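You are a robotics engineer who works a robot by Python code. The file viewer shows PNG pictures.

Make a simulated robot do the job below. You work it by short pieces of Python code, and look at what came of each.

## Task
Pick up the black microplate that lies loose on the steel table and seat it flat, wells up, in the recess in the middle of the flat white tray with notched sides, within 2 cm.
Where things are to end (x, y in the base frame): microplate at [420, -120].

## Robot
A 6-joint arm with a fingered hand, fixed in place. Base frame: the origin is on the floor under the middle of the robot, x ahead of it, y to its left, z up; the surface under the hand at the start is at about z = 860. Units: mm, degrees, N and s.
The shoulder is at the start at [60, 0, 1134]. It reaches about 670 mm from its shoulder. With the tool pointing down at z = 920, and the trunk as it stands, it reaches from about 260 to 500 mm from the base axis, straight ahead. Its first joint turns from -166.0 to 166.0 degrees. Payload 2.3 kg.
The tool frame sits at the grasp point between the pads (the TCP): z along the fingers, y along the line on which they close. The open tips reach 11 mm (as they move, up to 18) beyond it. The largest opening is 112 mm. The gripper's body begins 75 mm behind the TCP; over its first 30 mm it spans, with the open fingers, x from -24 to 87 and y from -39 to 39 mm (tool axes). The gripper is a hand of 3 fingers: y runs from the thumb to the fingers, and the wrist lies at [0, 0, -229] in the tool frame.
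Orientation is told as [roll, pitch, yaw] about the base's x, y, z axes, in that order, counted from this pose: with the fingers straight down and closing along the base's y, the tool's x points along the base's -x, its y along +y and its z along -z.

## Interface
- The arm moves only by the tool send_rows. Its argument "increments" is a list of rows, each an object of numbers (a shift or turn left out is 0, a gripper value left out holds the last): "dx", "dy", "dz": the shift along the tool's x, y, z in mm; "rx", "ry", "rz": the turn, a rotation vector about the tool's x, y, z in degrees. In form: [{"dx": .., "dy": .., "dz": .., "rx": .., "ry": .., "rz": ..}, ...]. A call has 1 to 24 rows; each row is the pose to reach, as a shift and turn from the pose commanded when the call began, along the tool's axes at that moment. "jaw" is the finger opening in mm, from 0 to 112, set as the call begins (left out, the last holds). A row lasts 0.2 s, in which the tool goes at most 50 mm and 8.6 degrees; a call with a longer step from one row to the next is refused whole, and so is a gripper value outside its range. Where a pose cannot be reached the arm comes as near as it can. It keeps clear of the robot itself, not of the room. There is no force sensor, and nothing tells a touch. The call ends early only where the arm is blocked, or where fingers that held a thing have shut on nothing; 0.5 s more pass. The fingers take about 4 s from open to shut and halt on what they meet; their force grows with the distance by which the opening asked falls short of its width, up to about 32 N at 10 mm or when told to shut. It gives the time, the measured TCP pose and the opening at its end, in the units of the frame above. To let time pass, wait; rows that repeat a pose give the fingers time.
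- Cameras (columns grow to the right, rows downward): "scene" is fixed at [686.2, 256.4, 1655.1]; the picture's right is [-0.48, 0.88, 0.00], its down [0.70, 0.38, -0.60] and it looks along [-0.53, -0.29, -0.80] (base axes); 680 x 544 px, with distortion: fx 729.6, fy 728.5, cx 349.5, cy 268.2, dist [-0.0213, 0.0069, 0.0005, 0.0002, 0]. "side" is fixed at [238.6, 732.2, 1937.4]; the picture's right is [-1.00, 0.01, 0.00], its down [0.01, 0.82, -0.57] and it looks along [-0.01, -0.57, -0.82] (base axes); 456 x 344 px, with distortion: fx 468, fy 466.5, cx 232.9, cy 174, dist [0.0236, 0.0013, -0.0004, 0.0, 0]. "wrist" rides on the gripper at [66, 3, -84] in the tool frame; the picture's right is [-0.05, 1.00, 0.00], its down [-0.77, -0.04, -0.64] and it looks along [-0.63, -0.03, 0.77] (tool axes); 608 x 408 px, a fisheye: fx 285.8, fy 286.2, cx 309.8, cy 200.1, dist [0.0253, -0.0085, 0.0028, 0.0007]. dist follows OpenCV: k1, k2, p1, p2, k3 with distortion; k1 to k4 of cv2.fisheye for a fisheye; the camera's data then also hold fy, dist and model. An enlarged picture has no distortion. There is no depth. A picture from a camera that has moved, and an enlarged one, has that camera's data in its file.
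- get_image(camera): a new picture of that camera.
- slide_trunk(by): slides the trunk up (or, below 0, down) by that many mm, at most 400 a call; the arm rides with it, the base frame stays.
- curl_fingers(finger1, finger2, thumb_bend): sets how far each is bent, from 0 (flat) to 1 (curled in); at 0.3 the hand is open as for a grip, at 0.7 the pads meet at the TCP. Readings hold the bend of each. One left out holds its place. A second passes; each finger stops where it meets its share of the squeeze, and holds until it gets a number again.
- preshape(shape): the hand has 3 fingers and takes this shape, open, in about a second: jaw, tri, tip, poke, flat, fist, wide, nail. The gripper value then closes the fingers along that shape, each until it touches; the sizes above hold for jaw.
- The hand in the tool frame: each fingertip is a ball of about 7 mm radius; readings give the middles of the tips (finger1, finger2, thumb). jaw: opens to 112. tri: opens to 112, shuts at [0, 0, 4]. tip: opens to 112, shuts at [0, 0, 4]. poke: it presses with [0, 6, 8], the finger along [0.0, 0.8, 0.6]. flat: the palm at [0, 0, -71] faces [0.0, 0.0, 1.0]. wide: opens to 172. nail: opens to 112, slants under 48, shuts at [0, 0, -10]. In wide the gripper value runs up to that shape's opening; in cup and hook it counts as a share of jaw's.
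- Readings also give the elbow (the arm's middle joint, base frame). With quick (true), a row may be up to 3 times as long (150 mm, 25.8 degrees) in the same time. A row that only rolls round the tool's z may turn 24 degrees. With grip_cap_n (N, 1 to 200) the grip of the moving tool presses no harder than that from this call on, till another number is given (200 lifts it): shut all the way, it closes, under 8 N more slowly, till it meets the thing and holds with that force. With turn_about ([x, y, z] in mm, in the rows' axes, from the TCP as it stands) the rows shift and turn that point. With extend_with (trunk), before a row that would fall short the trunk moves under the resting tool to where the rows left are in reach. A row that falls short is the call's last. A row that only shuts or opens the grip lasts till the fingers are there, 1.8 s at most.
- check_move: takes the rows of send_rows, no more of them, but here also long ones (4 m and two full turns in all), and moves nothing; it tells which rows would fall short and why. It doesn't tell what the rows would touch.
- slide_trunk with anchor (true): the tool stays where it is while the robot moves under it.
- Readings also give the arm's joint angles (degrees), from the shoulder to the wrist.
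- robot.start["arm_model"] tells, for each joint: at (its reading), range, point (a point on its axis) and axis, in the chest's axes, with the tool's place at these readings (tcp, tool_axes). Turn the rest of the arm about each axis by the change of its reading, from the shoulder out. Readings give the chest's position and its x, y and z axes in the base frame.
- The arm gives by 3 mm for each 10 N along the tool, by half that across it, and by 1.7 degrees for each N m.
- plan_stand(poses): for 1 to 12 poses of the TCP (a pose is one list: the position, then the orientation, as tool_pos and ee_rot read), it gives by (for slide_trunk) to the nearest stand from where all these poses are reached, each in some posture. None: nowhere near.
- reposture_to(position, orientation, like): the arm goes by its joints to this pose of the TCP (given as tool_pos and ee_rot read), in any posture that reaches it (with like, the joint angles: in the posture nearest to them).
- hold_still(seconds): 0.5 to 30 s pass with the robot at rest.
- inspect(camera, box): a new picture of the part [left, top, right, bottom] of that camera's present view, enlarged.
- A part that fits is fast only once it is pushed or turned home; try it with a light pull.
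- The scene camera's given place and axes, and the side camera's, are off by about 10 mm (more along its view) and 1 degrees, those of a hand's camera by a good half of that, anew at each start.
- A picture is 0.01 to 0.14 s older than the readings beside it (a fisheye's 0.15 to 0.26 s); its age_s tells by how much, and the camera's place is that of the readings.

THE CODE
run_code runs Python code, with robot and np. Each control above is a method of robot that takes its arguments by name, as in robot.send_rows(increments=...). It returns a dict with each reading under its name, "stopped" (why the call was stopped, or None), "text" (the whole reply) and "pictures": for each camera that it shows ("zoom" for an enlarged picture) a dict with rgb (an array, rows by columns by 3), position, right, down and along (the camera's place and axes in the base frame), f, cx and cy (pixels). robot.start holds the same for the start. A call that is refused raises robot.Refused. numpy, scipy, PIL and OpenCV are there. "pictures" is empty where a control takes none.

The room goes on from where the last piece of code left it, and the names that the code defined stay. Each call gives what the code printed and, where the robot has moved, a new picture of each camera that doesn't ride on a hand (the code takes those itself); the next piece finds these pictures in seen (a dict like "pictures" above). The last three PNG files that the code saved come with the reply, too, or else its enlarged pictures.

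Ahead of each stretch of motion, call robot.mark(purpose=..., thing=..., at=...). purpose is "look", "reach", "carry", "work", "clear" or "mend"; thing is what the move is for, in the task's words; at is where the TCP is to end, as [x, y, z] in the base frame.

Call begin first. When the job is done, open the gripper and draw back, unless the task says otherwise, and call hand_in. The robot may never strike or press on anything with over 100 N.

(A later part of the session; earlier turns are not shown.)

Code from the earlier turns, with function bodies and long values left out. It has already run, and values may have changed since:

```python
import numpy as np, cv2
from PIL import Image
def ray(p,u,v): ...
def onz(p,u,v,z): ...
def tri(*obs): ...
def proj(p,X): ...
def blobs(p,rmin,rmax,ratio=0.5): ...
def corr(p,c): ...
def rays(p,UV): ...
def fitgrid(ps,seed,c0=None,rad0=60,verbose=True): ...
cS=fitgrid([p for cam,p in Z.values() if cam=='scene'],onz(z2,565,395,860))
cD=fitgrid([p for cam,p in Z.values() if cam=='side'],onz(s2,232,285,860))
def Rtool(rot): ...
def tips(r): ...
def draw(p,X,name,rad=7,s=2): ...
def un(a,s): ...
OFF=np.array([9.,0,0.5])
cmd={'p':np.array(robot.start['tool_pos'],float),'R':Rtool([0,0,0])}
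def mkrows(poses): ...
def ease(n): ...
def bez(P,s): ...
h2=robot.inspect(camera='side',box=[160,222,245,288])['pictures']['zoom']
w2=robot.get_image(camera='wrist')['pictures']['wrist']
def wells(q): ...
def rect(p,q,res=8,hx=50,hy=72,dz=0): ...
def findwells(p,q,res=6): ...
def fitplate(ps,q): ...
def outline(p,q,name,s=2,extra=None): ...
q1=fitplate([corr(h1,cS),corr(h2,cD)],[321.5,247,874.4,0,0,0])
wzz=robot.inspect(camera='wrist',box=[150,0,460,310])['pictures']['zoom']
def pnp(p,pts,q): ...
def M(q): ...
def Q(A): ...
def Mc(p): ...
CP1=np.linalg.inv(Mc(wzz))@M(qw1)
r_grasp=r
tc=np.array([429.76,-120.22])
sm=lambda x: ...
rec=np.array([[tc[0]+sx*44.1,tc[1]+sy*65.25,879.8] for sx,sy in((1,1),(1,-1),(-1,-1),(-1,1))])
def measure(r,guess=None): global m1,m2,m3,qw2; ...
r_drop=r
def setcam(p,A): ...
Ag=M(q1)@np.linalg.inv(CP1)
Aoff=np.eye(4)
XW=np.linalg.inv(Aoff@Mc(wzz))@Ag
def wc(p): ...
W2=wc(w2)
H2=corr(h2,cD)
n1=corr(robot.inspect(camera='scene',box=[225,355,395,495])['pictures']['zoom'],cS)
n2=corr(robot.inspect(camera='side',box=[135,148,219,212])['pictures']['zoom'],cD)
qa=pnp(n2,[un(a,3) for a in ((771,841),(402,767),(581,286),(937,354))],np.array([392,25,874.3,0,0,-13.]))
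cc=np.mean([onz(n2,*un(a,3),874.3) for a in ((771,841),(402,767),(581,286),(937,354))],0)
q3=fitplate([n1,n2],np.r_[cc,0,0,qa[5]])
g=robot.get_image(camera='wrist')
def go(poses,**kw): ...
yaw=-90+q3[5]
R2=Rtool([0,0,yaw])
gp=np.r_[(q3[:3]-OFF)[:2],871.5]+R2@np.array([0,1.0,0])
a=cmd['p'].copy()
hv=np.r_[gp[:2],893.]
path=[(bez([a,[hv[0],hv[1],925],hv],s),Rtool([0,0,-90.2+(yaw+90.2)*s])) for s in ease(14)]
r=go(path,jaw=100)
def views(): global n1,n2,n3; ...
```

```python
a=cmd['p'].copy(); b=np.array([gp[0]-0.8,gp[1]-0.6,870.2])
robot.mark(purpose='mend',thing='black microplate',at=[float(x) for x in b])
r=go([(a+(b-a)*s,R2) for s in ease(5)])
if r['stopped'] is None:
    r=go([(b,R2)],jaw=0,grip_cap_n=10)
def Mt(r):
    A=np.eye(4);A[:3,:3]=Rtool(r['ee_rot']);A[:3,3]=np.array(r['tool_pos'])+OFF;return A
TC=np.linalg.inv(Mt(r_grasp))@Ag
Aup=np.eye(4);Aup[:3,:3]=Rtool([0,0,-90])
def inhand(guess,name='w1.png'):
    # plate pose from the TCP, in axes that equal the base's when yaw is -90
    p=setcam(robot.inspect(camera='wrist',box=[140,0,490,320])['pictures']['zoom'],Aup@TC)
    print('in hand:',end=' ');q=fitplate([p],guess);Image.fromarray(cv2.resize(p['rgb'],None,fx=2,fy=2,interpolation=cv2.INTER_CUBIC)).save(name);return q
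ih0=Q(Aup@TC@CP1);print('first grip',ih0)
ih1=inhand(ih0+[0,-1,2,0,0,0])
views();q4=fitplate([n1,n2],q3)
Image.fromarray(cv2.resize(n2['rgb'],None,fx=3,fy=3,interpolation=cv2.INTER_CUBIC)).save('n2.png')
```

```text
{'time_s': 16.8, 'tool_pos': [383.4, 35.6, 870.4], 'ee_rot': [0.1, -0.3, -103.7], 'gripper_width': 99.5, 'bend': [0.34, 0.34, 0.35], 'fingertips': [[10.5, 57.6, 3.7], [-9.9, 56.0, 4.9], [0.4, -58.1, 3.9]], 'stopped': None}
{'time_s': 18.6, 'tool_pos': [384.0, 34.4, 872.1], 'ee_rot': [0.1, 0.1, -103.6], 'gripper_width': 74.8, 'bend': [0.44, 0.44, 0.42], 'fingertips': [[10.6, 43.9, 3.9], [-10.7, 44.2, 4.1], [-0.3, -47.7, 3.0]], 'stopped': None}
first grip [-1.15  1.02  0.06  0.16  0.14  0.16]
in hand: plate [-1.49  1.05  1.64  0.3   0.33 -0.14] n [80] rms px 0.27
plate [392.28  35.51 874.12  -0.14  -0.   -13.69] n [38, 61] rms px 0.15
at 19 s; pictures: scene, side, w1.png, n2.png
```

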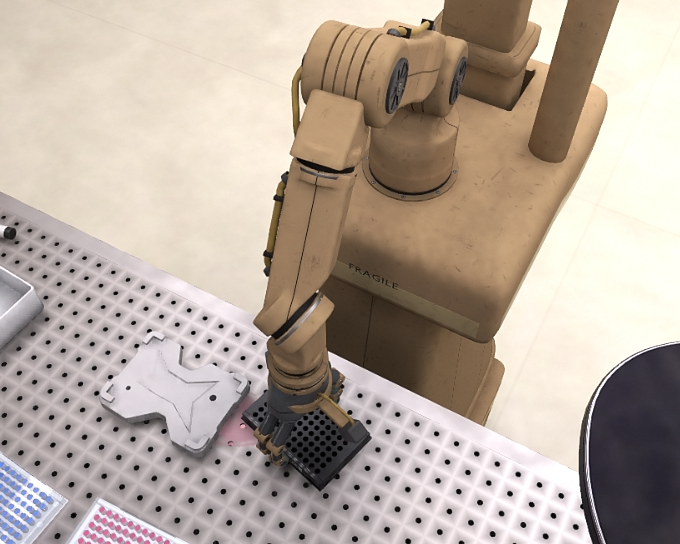

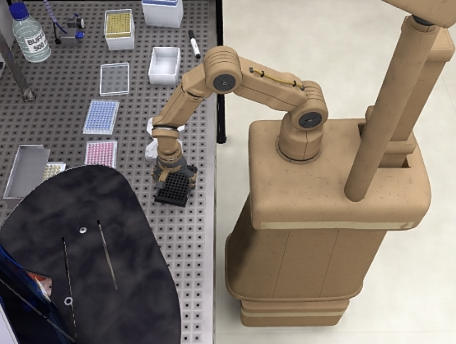

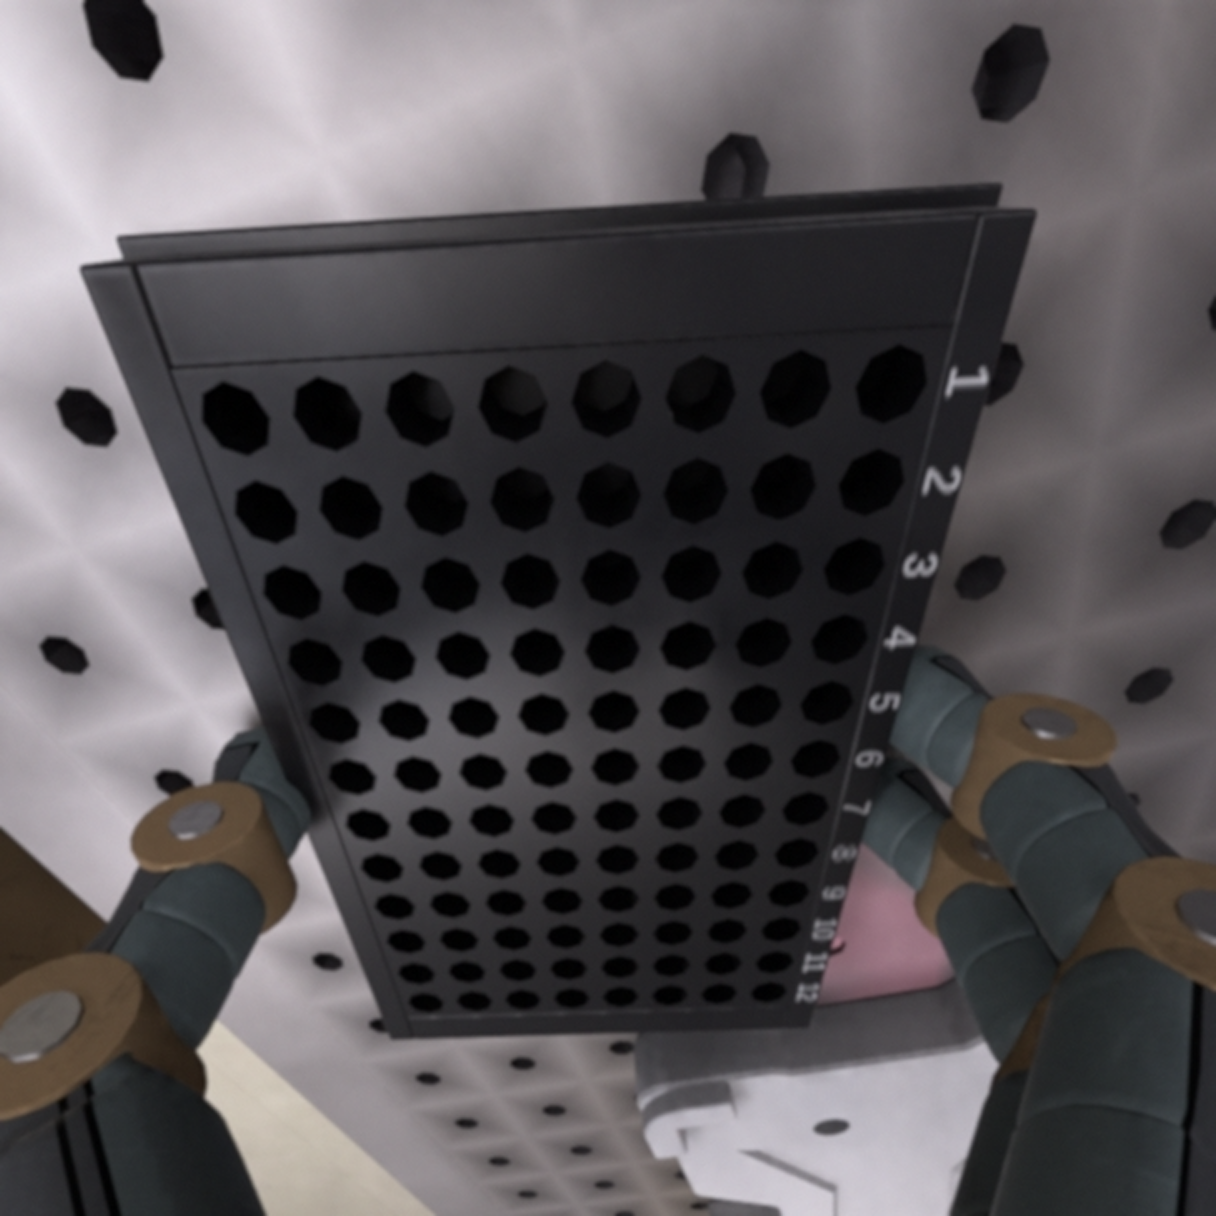

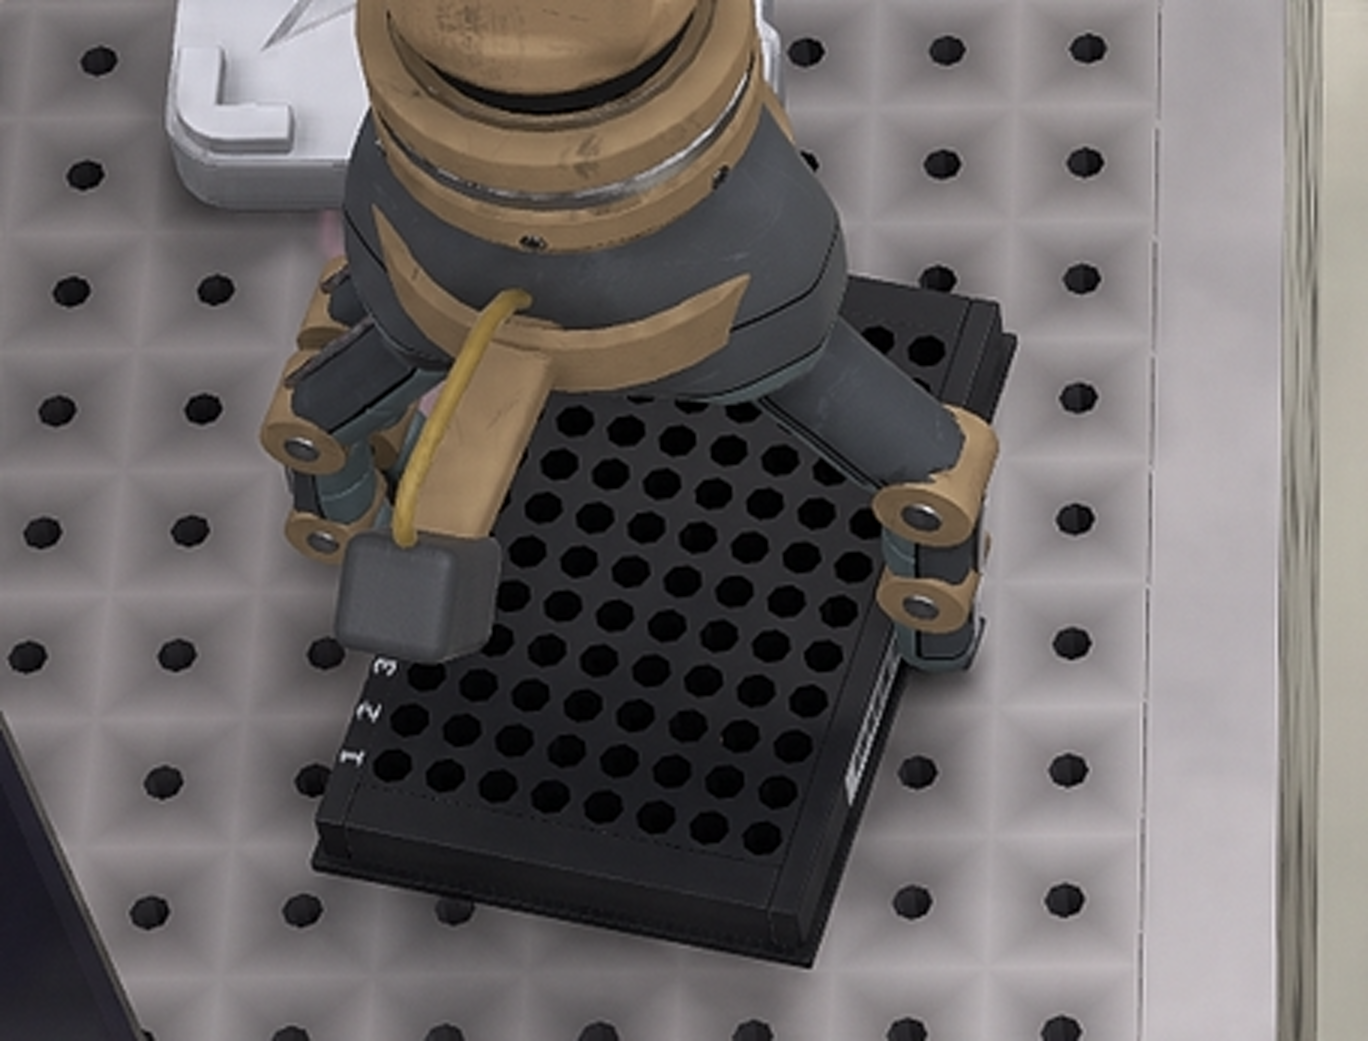

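```python
robot.mark(purpose='carry',thing='black microplate',at=[422.,-121.,887.])
a=cmd['p'].copy(); b=a+[0,0,12]
r=go([(a+(b-a)*s,R2) for s in ease(4)])
ih2=inhand(ih1,'w1.png')
views();q5=fitplate([n1,n2],Q(Mt(r)@np.linalg.inv(Aup)@M(ih2)))
Image.fromarray(cv2.resize(n2['rgb'],None,fx=3,fy=3,interpolation=cv2.INTER_CUBIC)).save('n2.png')
```

```text
{'time_s': 19.9, 'tool_pos': [383.4, 36.3, 882.8], 'ee_rot': [-0.1, 0.1, -103.7], 'gripper_width': 73.9, 'bend': [0.44, 0.44, 0.43], 'fingertips': [[10.6, 43.9, 3.9], [-10.0, 42.4, 3.4], [-0.3, -47.7, 3.0]], 'stopped': None}
in hand: plate [-1.64  1.08  1.66  0.13  0.57 -0.14] n [76] rms px 0.24
plate [390.13  36.97 885.37  -0.02   0.41 -13.76] n [39, 60] rms px 0.16
at 20 s; pictures: scene, side, w1.png, n2.png
```

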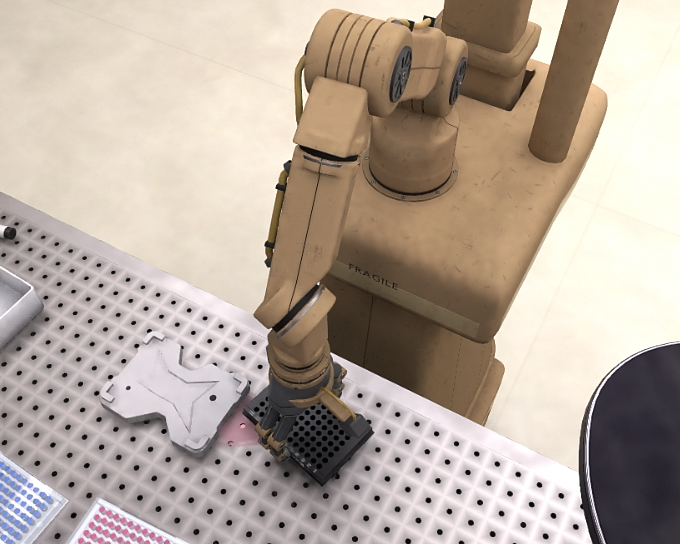

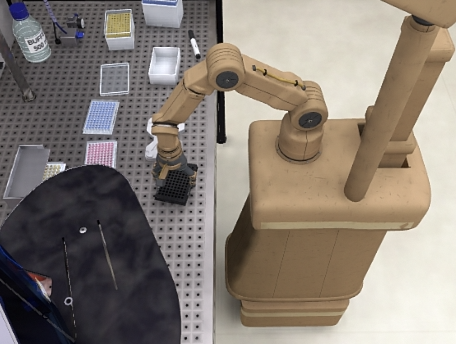

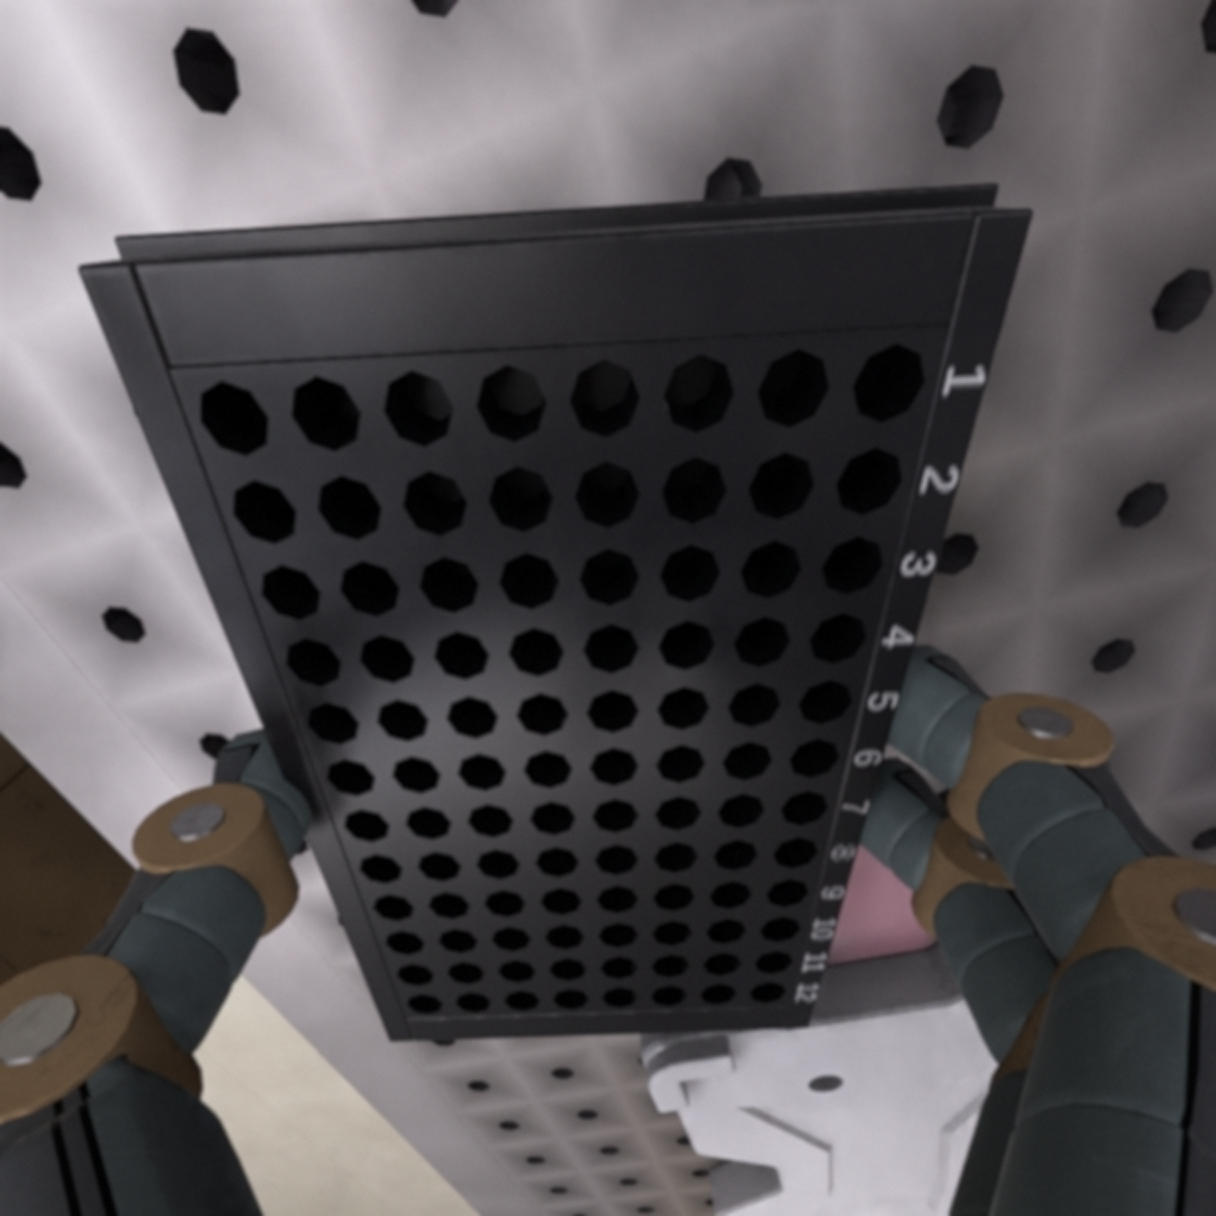

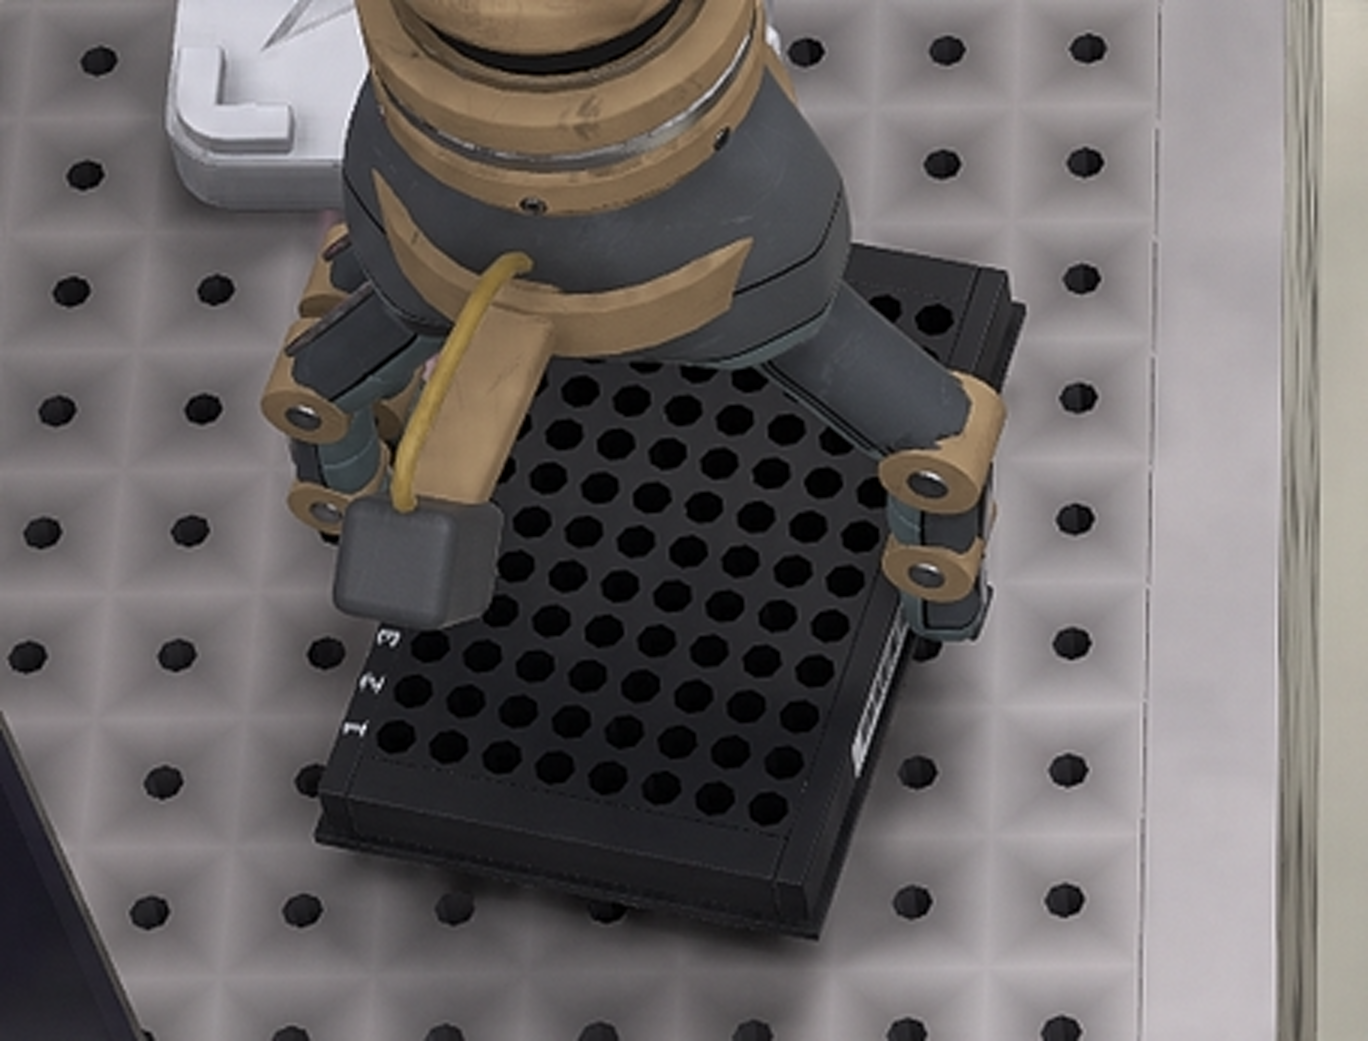

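```python
a=cmd['p'].copy(); e=np.array([421.6,-121.6,895.5])
N=18;t=np.arange(1,N+1)/N
sxy=sm((t-0.17)/0.80); zt=901.5
zz=a[2]+(zt-a[2])*sm(t/0.26)+(e[2]-zt)*sm((t-0.75)/0.25)
ye=yaw-q5[5]
path=[(np.r_[a[:2]+(e[:2]-a[:2])*s,z],Rtool([0,0,yaw+(ye-yaw)*s])) for s,z in zip(sxy,zz)]
r=go(path)
def tviews(guess):
    global m1,m2
    m1=corr(robot.inspect(camera='scene',box=[75,305,275,465])['pictures']['zoom'],cS)
    m2=corr(robot.inspect(camera='side',box=[122,102,206,166])['pictures']['zoom'],cD)
    q=fitplate([m1,m2],guess)
    print('error to recess',q[:2]-tc,'bottom above floor',q[2]-14.2-875.2)
    outline(m1,q,'h1.png',extra=rec);outline(m2,q,'h2.png',s=3,extra=rec)
    return q
ih3=inhand(ih2,'w1.png')
q6=tviews(Q(Mt(r)@np.linalg.inv(Aup)@M(ih3)))
```

```text
{'time_s': 23.6, 'tool_pos': [421.5, -123.2, 896.3], 'ee_rot': [0.1, 0.1, -90.3], 'gripper_width': 73.9, 'bend': [0.44, 0.44, 0.43], 'fingertips': [[10.6, 43.9, 3.9], [-10.0, 42.4, 3.4], [-0.3, -47.7, 3.0]], 'stopped': None}
in hand: plate [-1.65  1.1   1.67  0.12  0.67 -0.19] n [79] rms px 0.34
plate [ 429.38 -122.32  898.57    0.01    0.35   -0.43] n [46, 65] rms px 0.16
error to recess [-0.38 -2.1 ] bottom above floor 9.167463856414429
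at 24 s; pictures: scene, side, w1.png, h1.png, h2.png
```

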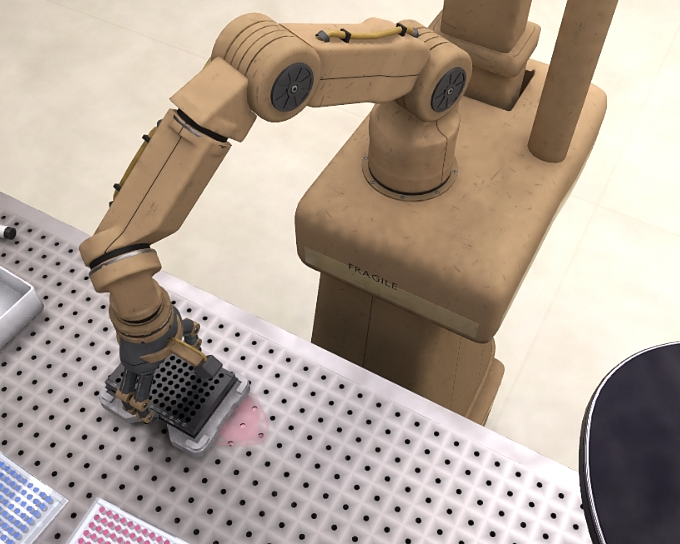

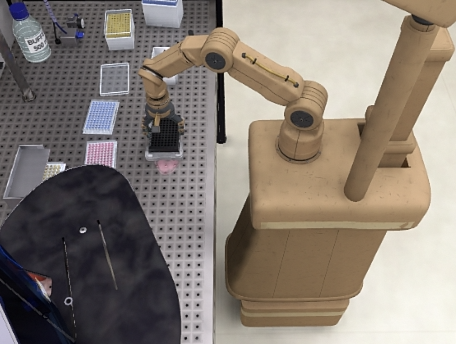

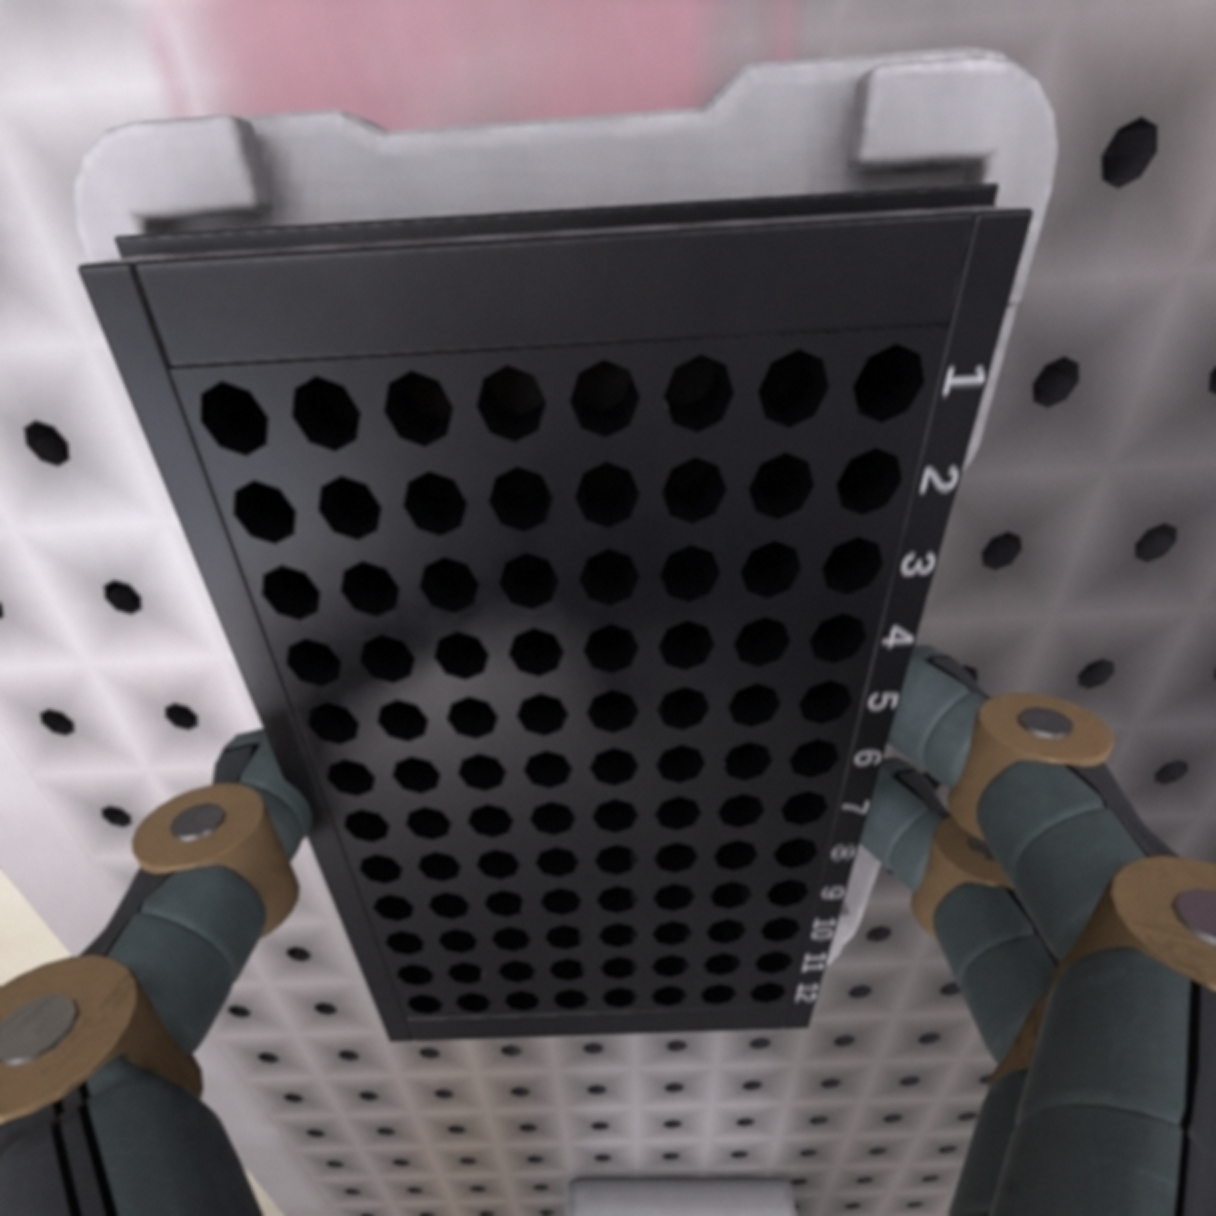

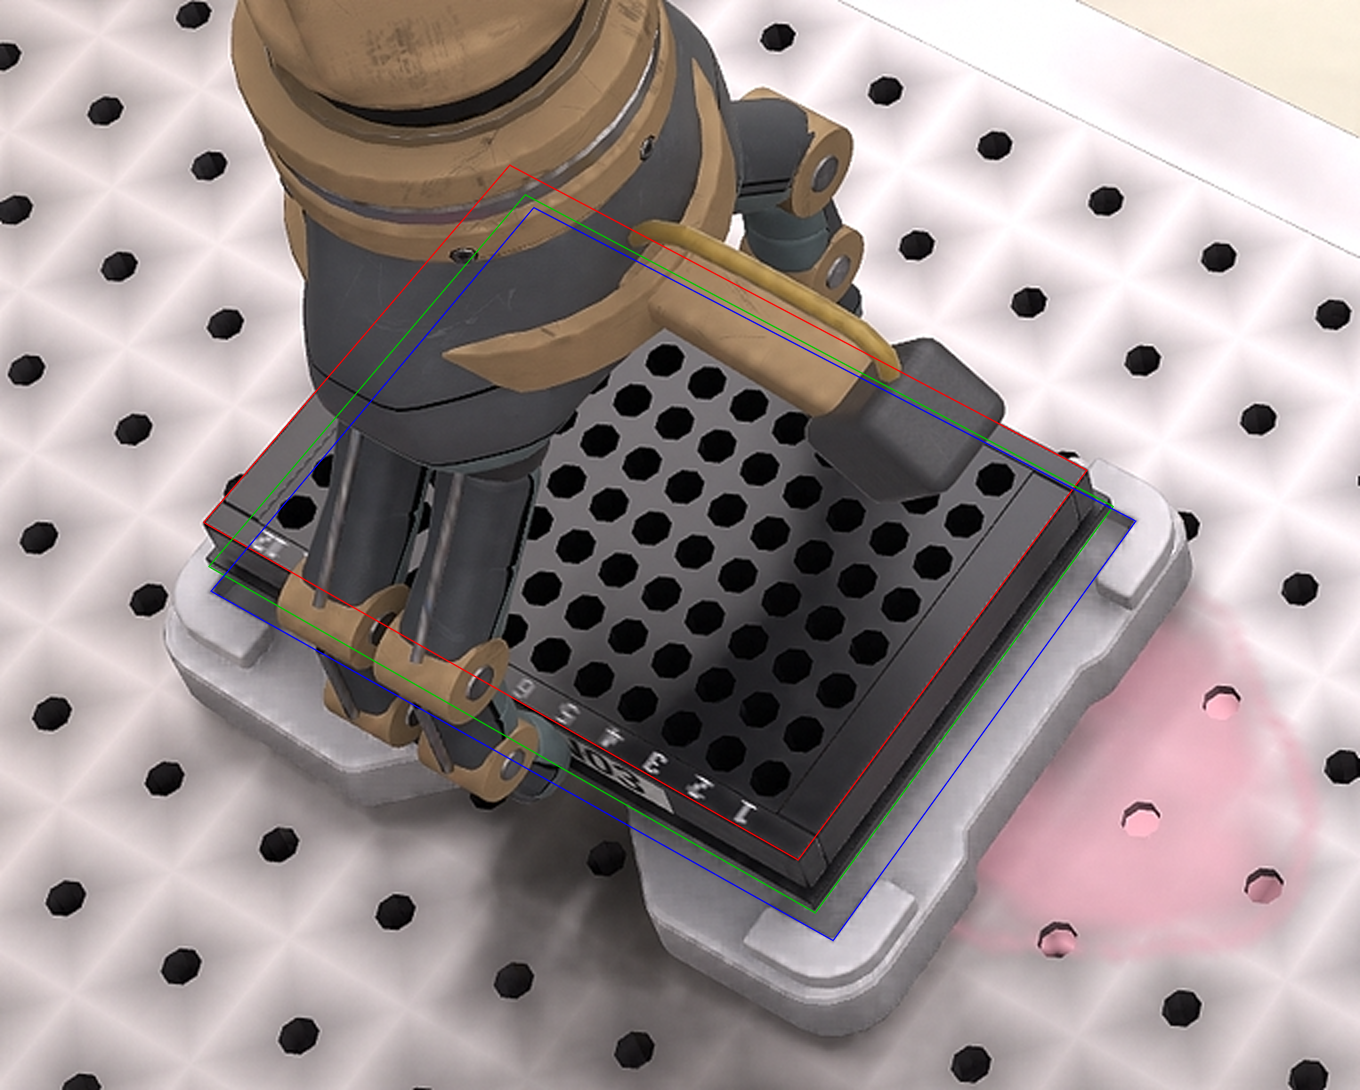

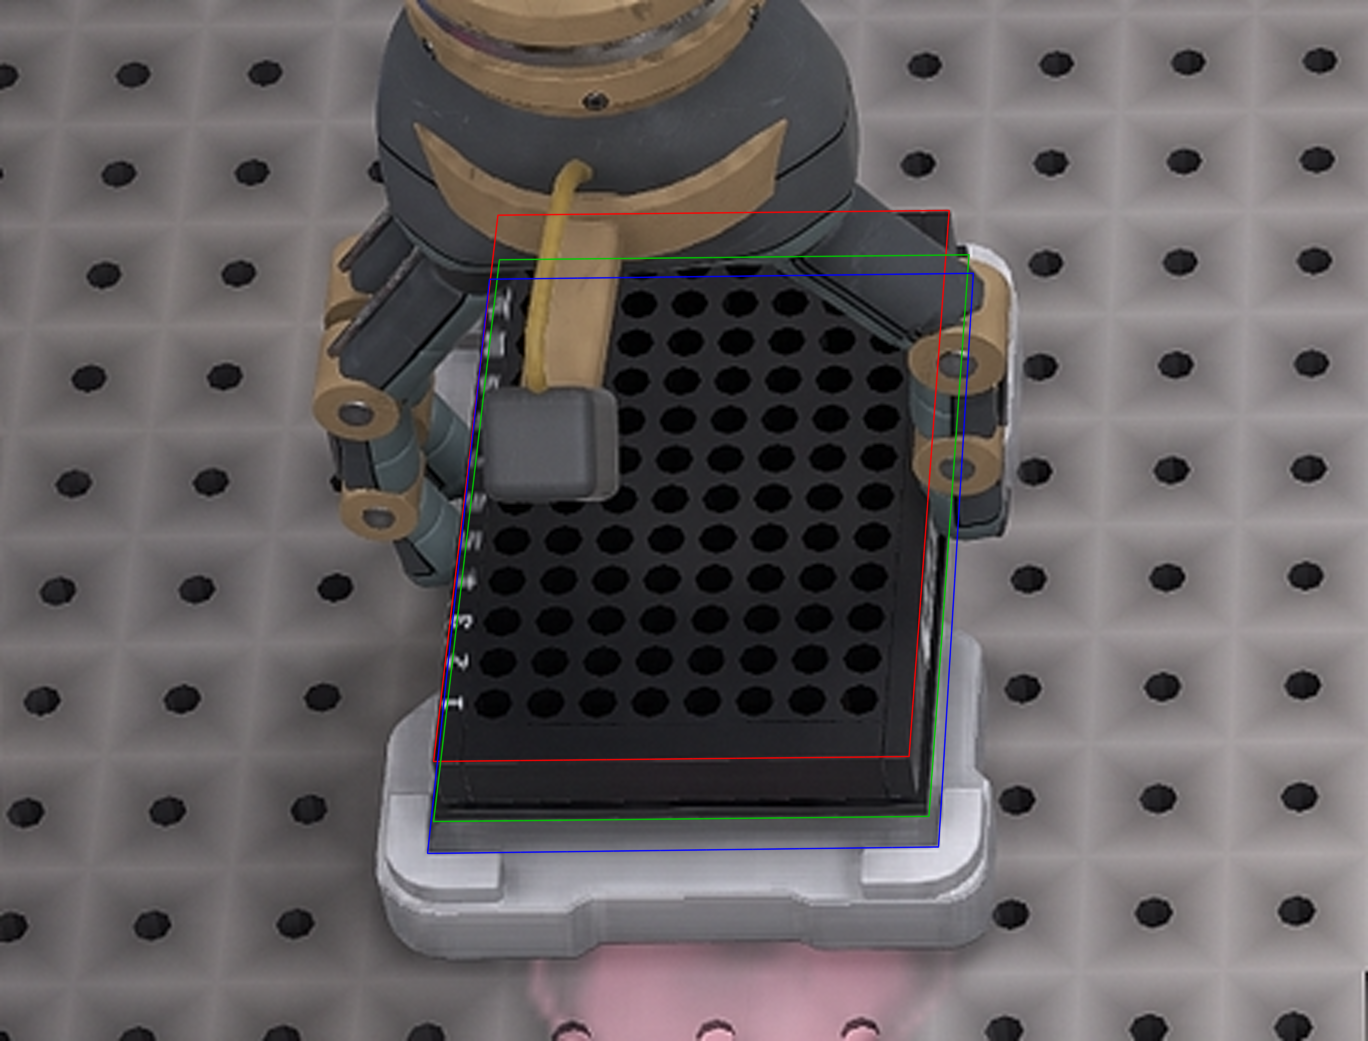

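```python
a=cmd['p'].copy(); e=a+[0.4,2.0,-2.8]; ye2=ye+0.4
r=go([(a+(e-a)*s,Rtool([0,-0.25*s,ye+(ye2-ye)*s])) for s in ease(3)])
q7=tviews(np.r_[tc,q6[2]-2.8,0,0,0])
```

```text
{'time_s': 24.3, 'tool_pos': [424.7, -122.0, 893.5], 'ee_rot': [0.0, 0.0, -89.9], 'gripper_width': 73.9, 'bend': [0.44, 0.44, 0.43], 'fingertips': [[10.6, 43.9, 3.9], [-10.0, 42.4, 3.4], [-0.3, -47.7, 3.0]], 'stopped': None}
plate [ 431.62 -121.13  896.06   -0.06    0.44    0.03] n [49, 65] rms px 0.13
error to recess [ 1.86 -0.91] bottom above floor 6.659443954345079
at 24 s; pictures: scene, side, h1.png, h2.png
```

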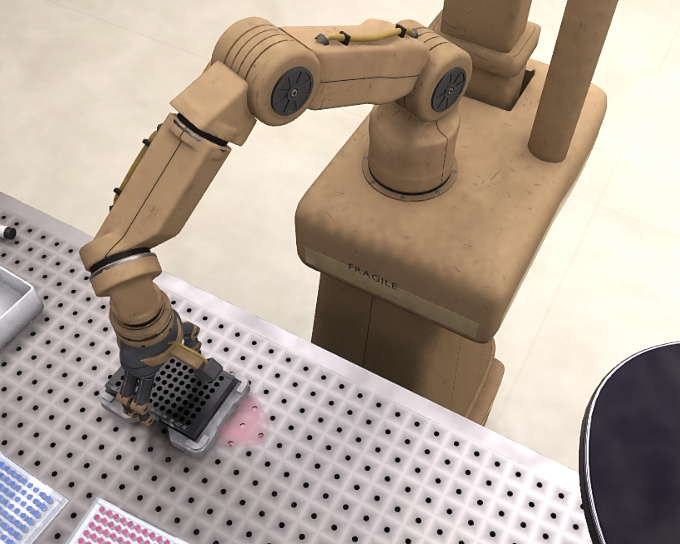

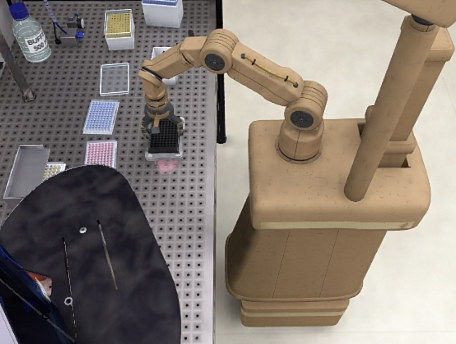

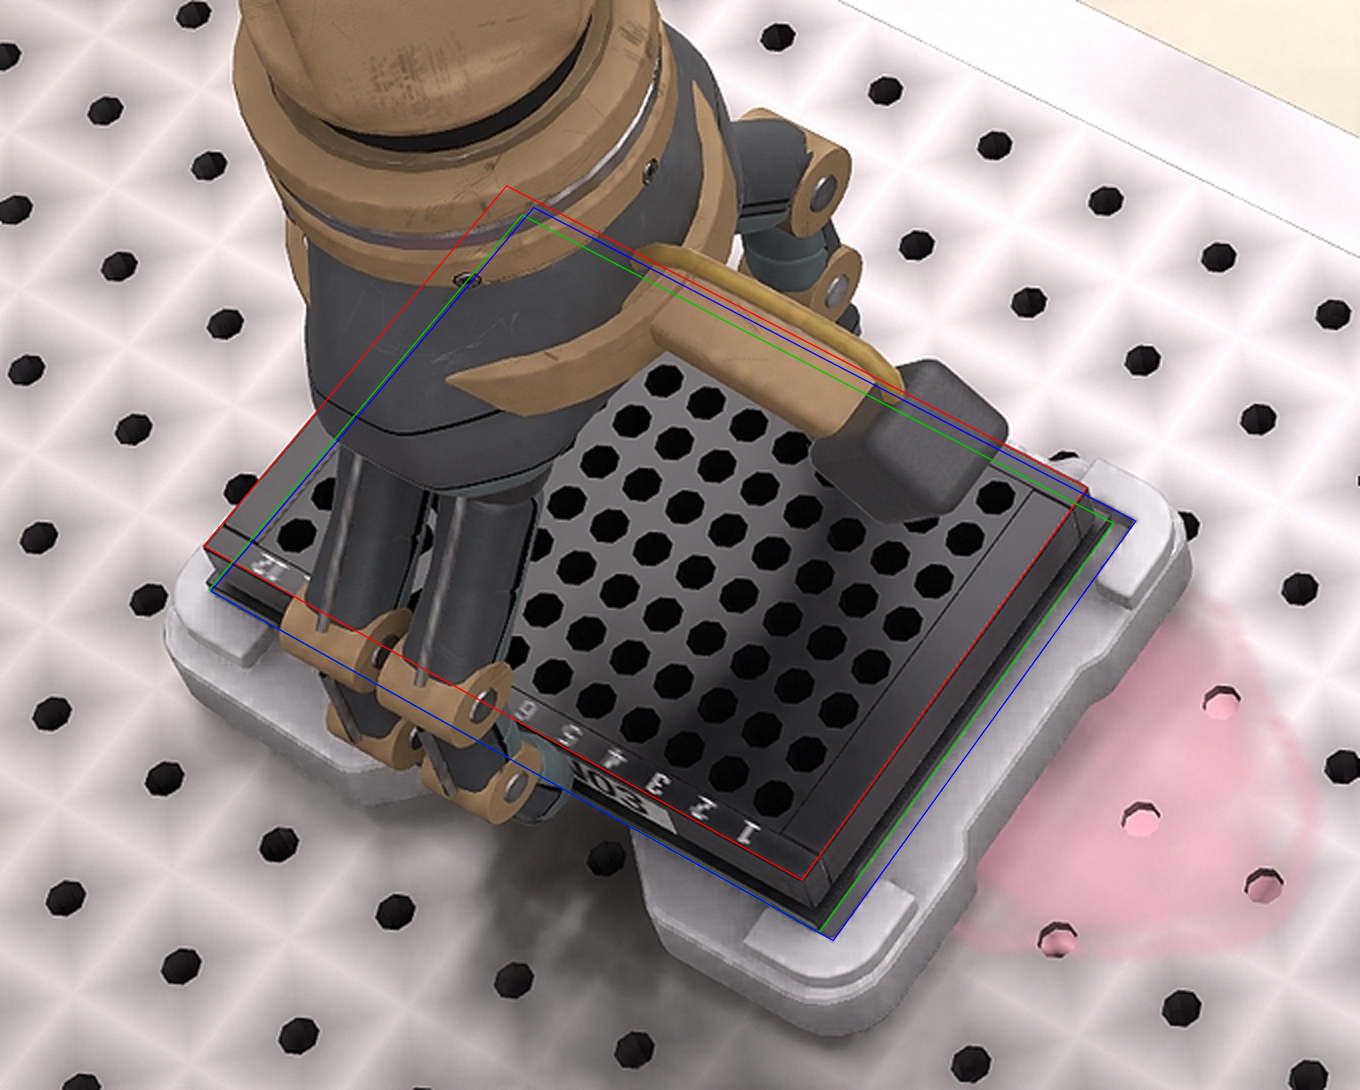

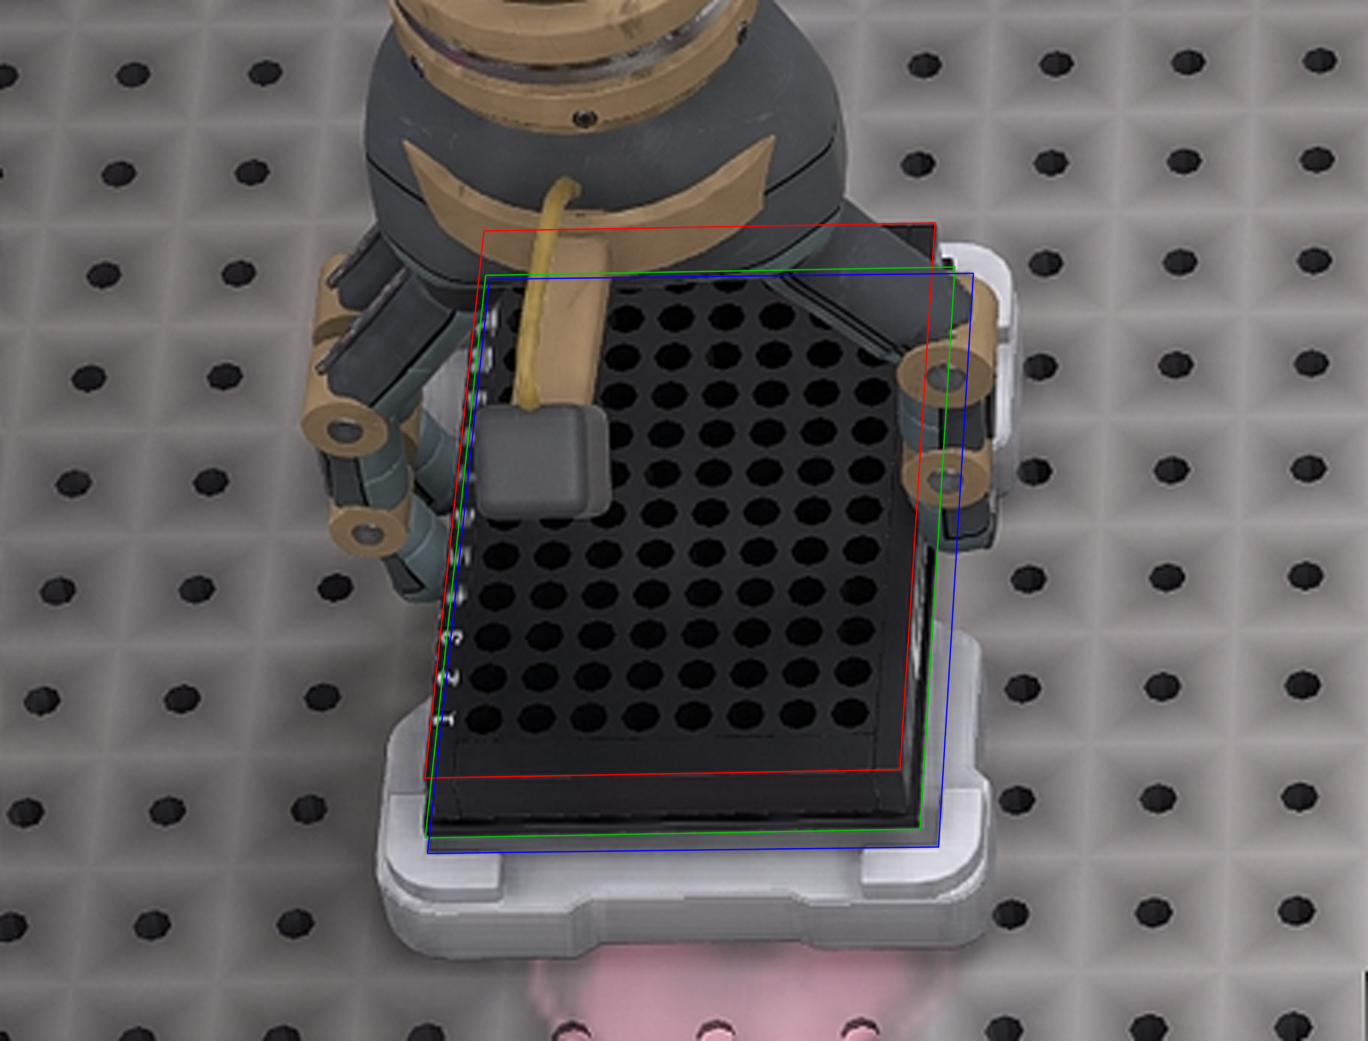

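```python
q7=tviews(q7)
a=cmd['p'].copy(); Rp=cmd['R'].copy(); d=np.r_[(tc-q7[:2])*0.9,-1.2]
r=go([(a+d*s,Rp) for s in ease(3)])
q8=tviews(np.r_[tc,q7[2]-1.2,0,0,0])
```

```text
plate [ 431.62 -121.13  896.06   -0.06    0.42    0.03] n [48, 65] rms px 0.13
error to recess [ 1.86 -0.91] bottom above floor 6.659062537005184
{'time_s': 25.2, 'tool_pos': [422.0, -119.5, 892.4], 'ee_rot': [0.1, 0.0, -89.9], 'gripper_width': 73.9, 'bend': [0.44, 0.44, 0.43], 'fingertips': [[10.6, 43.9, 3.9], [-10.0, 42.4, 3.4], [-0.3, -47.7, 3.0]], 'stopped': None}
plate [ 429.38 -119.46  894.83   -0.07    0.29    0.08] n [47, 63] rms px 0.14
error to recess [-0.38  0.76] bottom above floor 5.4346865550530765
at 25 s; pictures: scene, side, h1.png, h2.png
```

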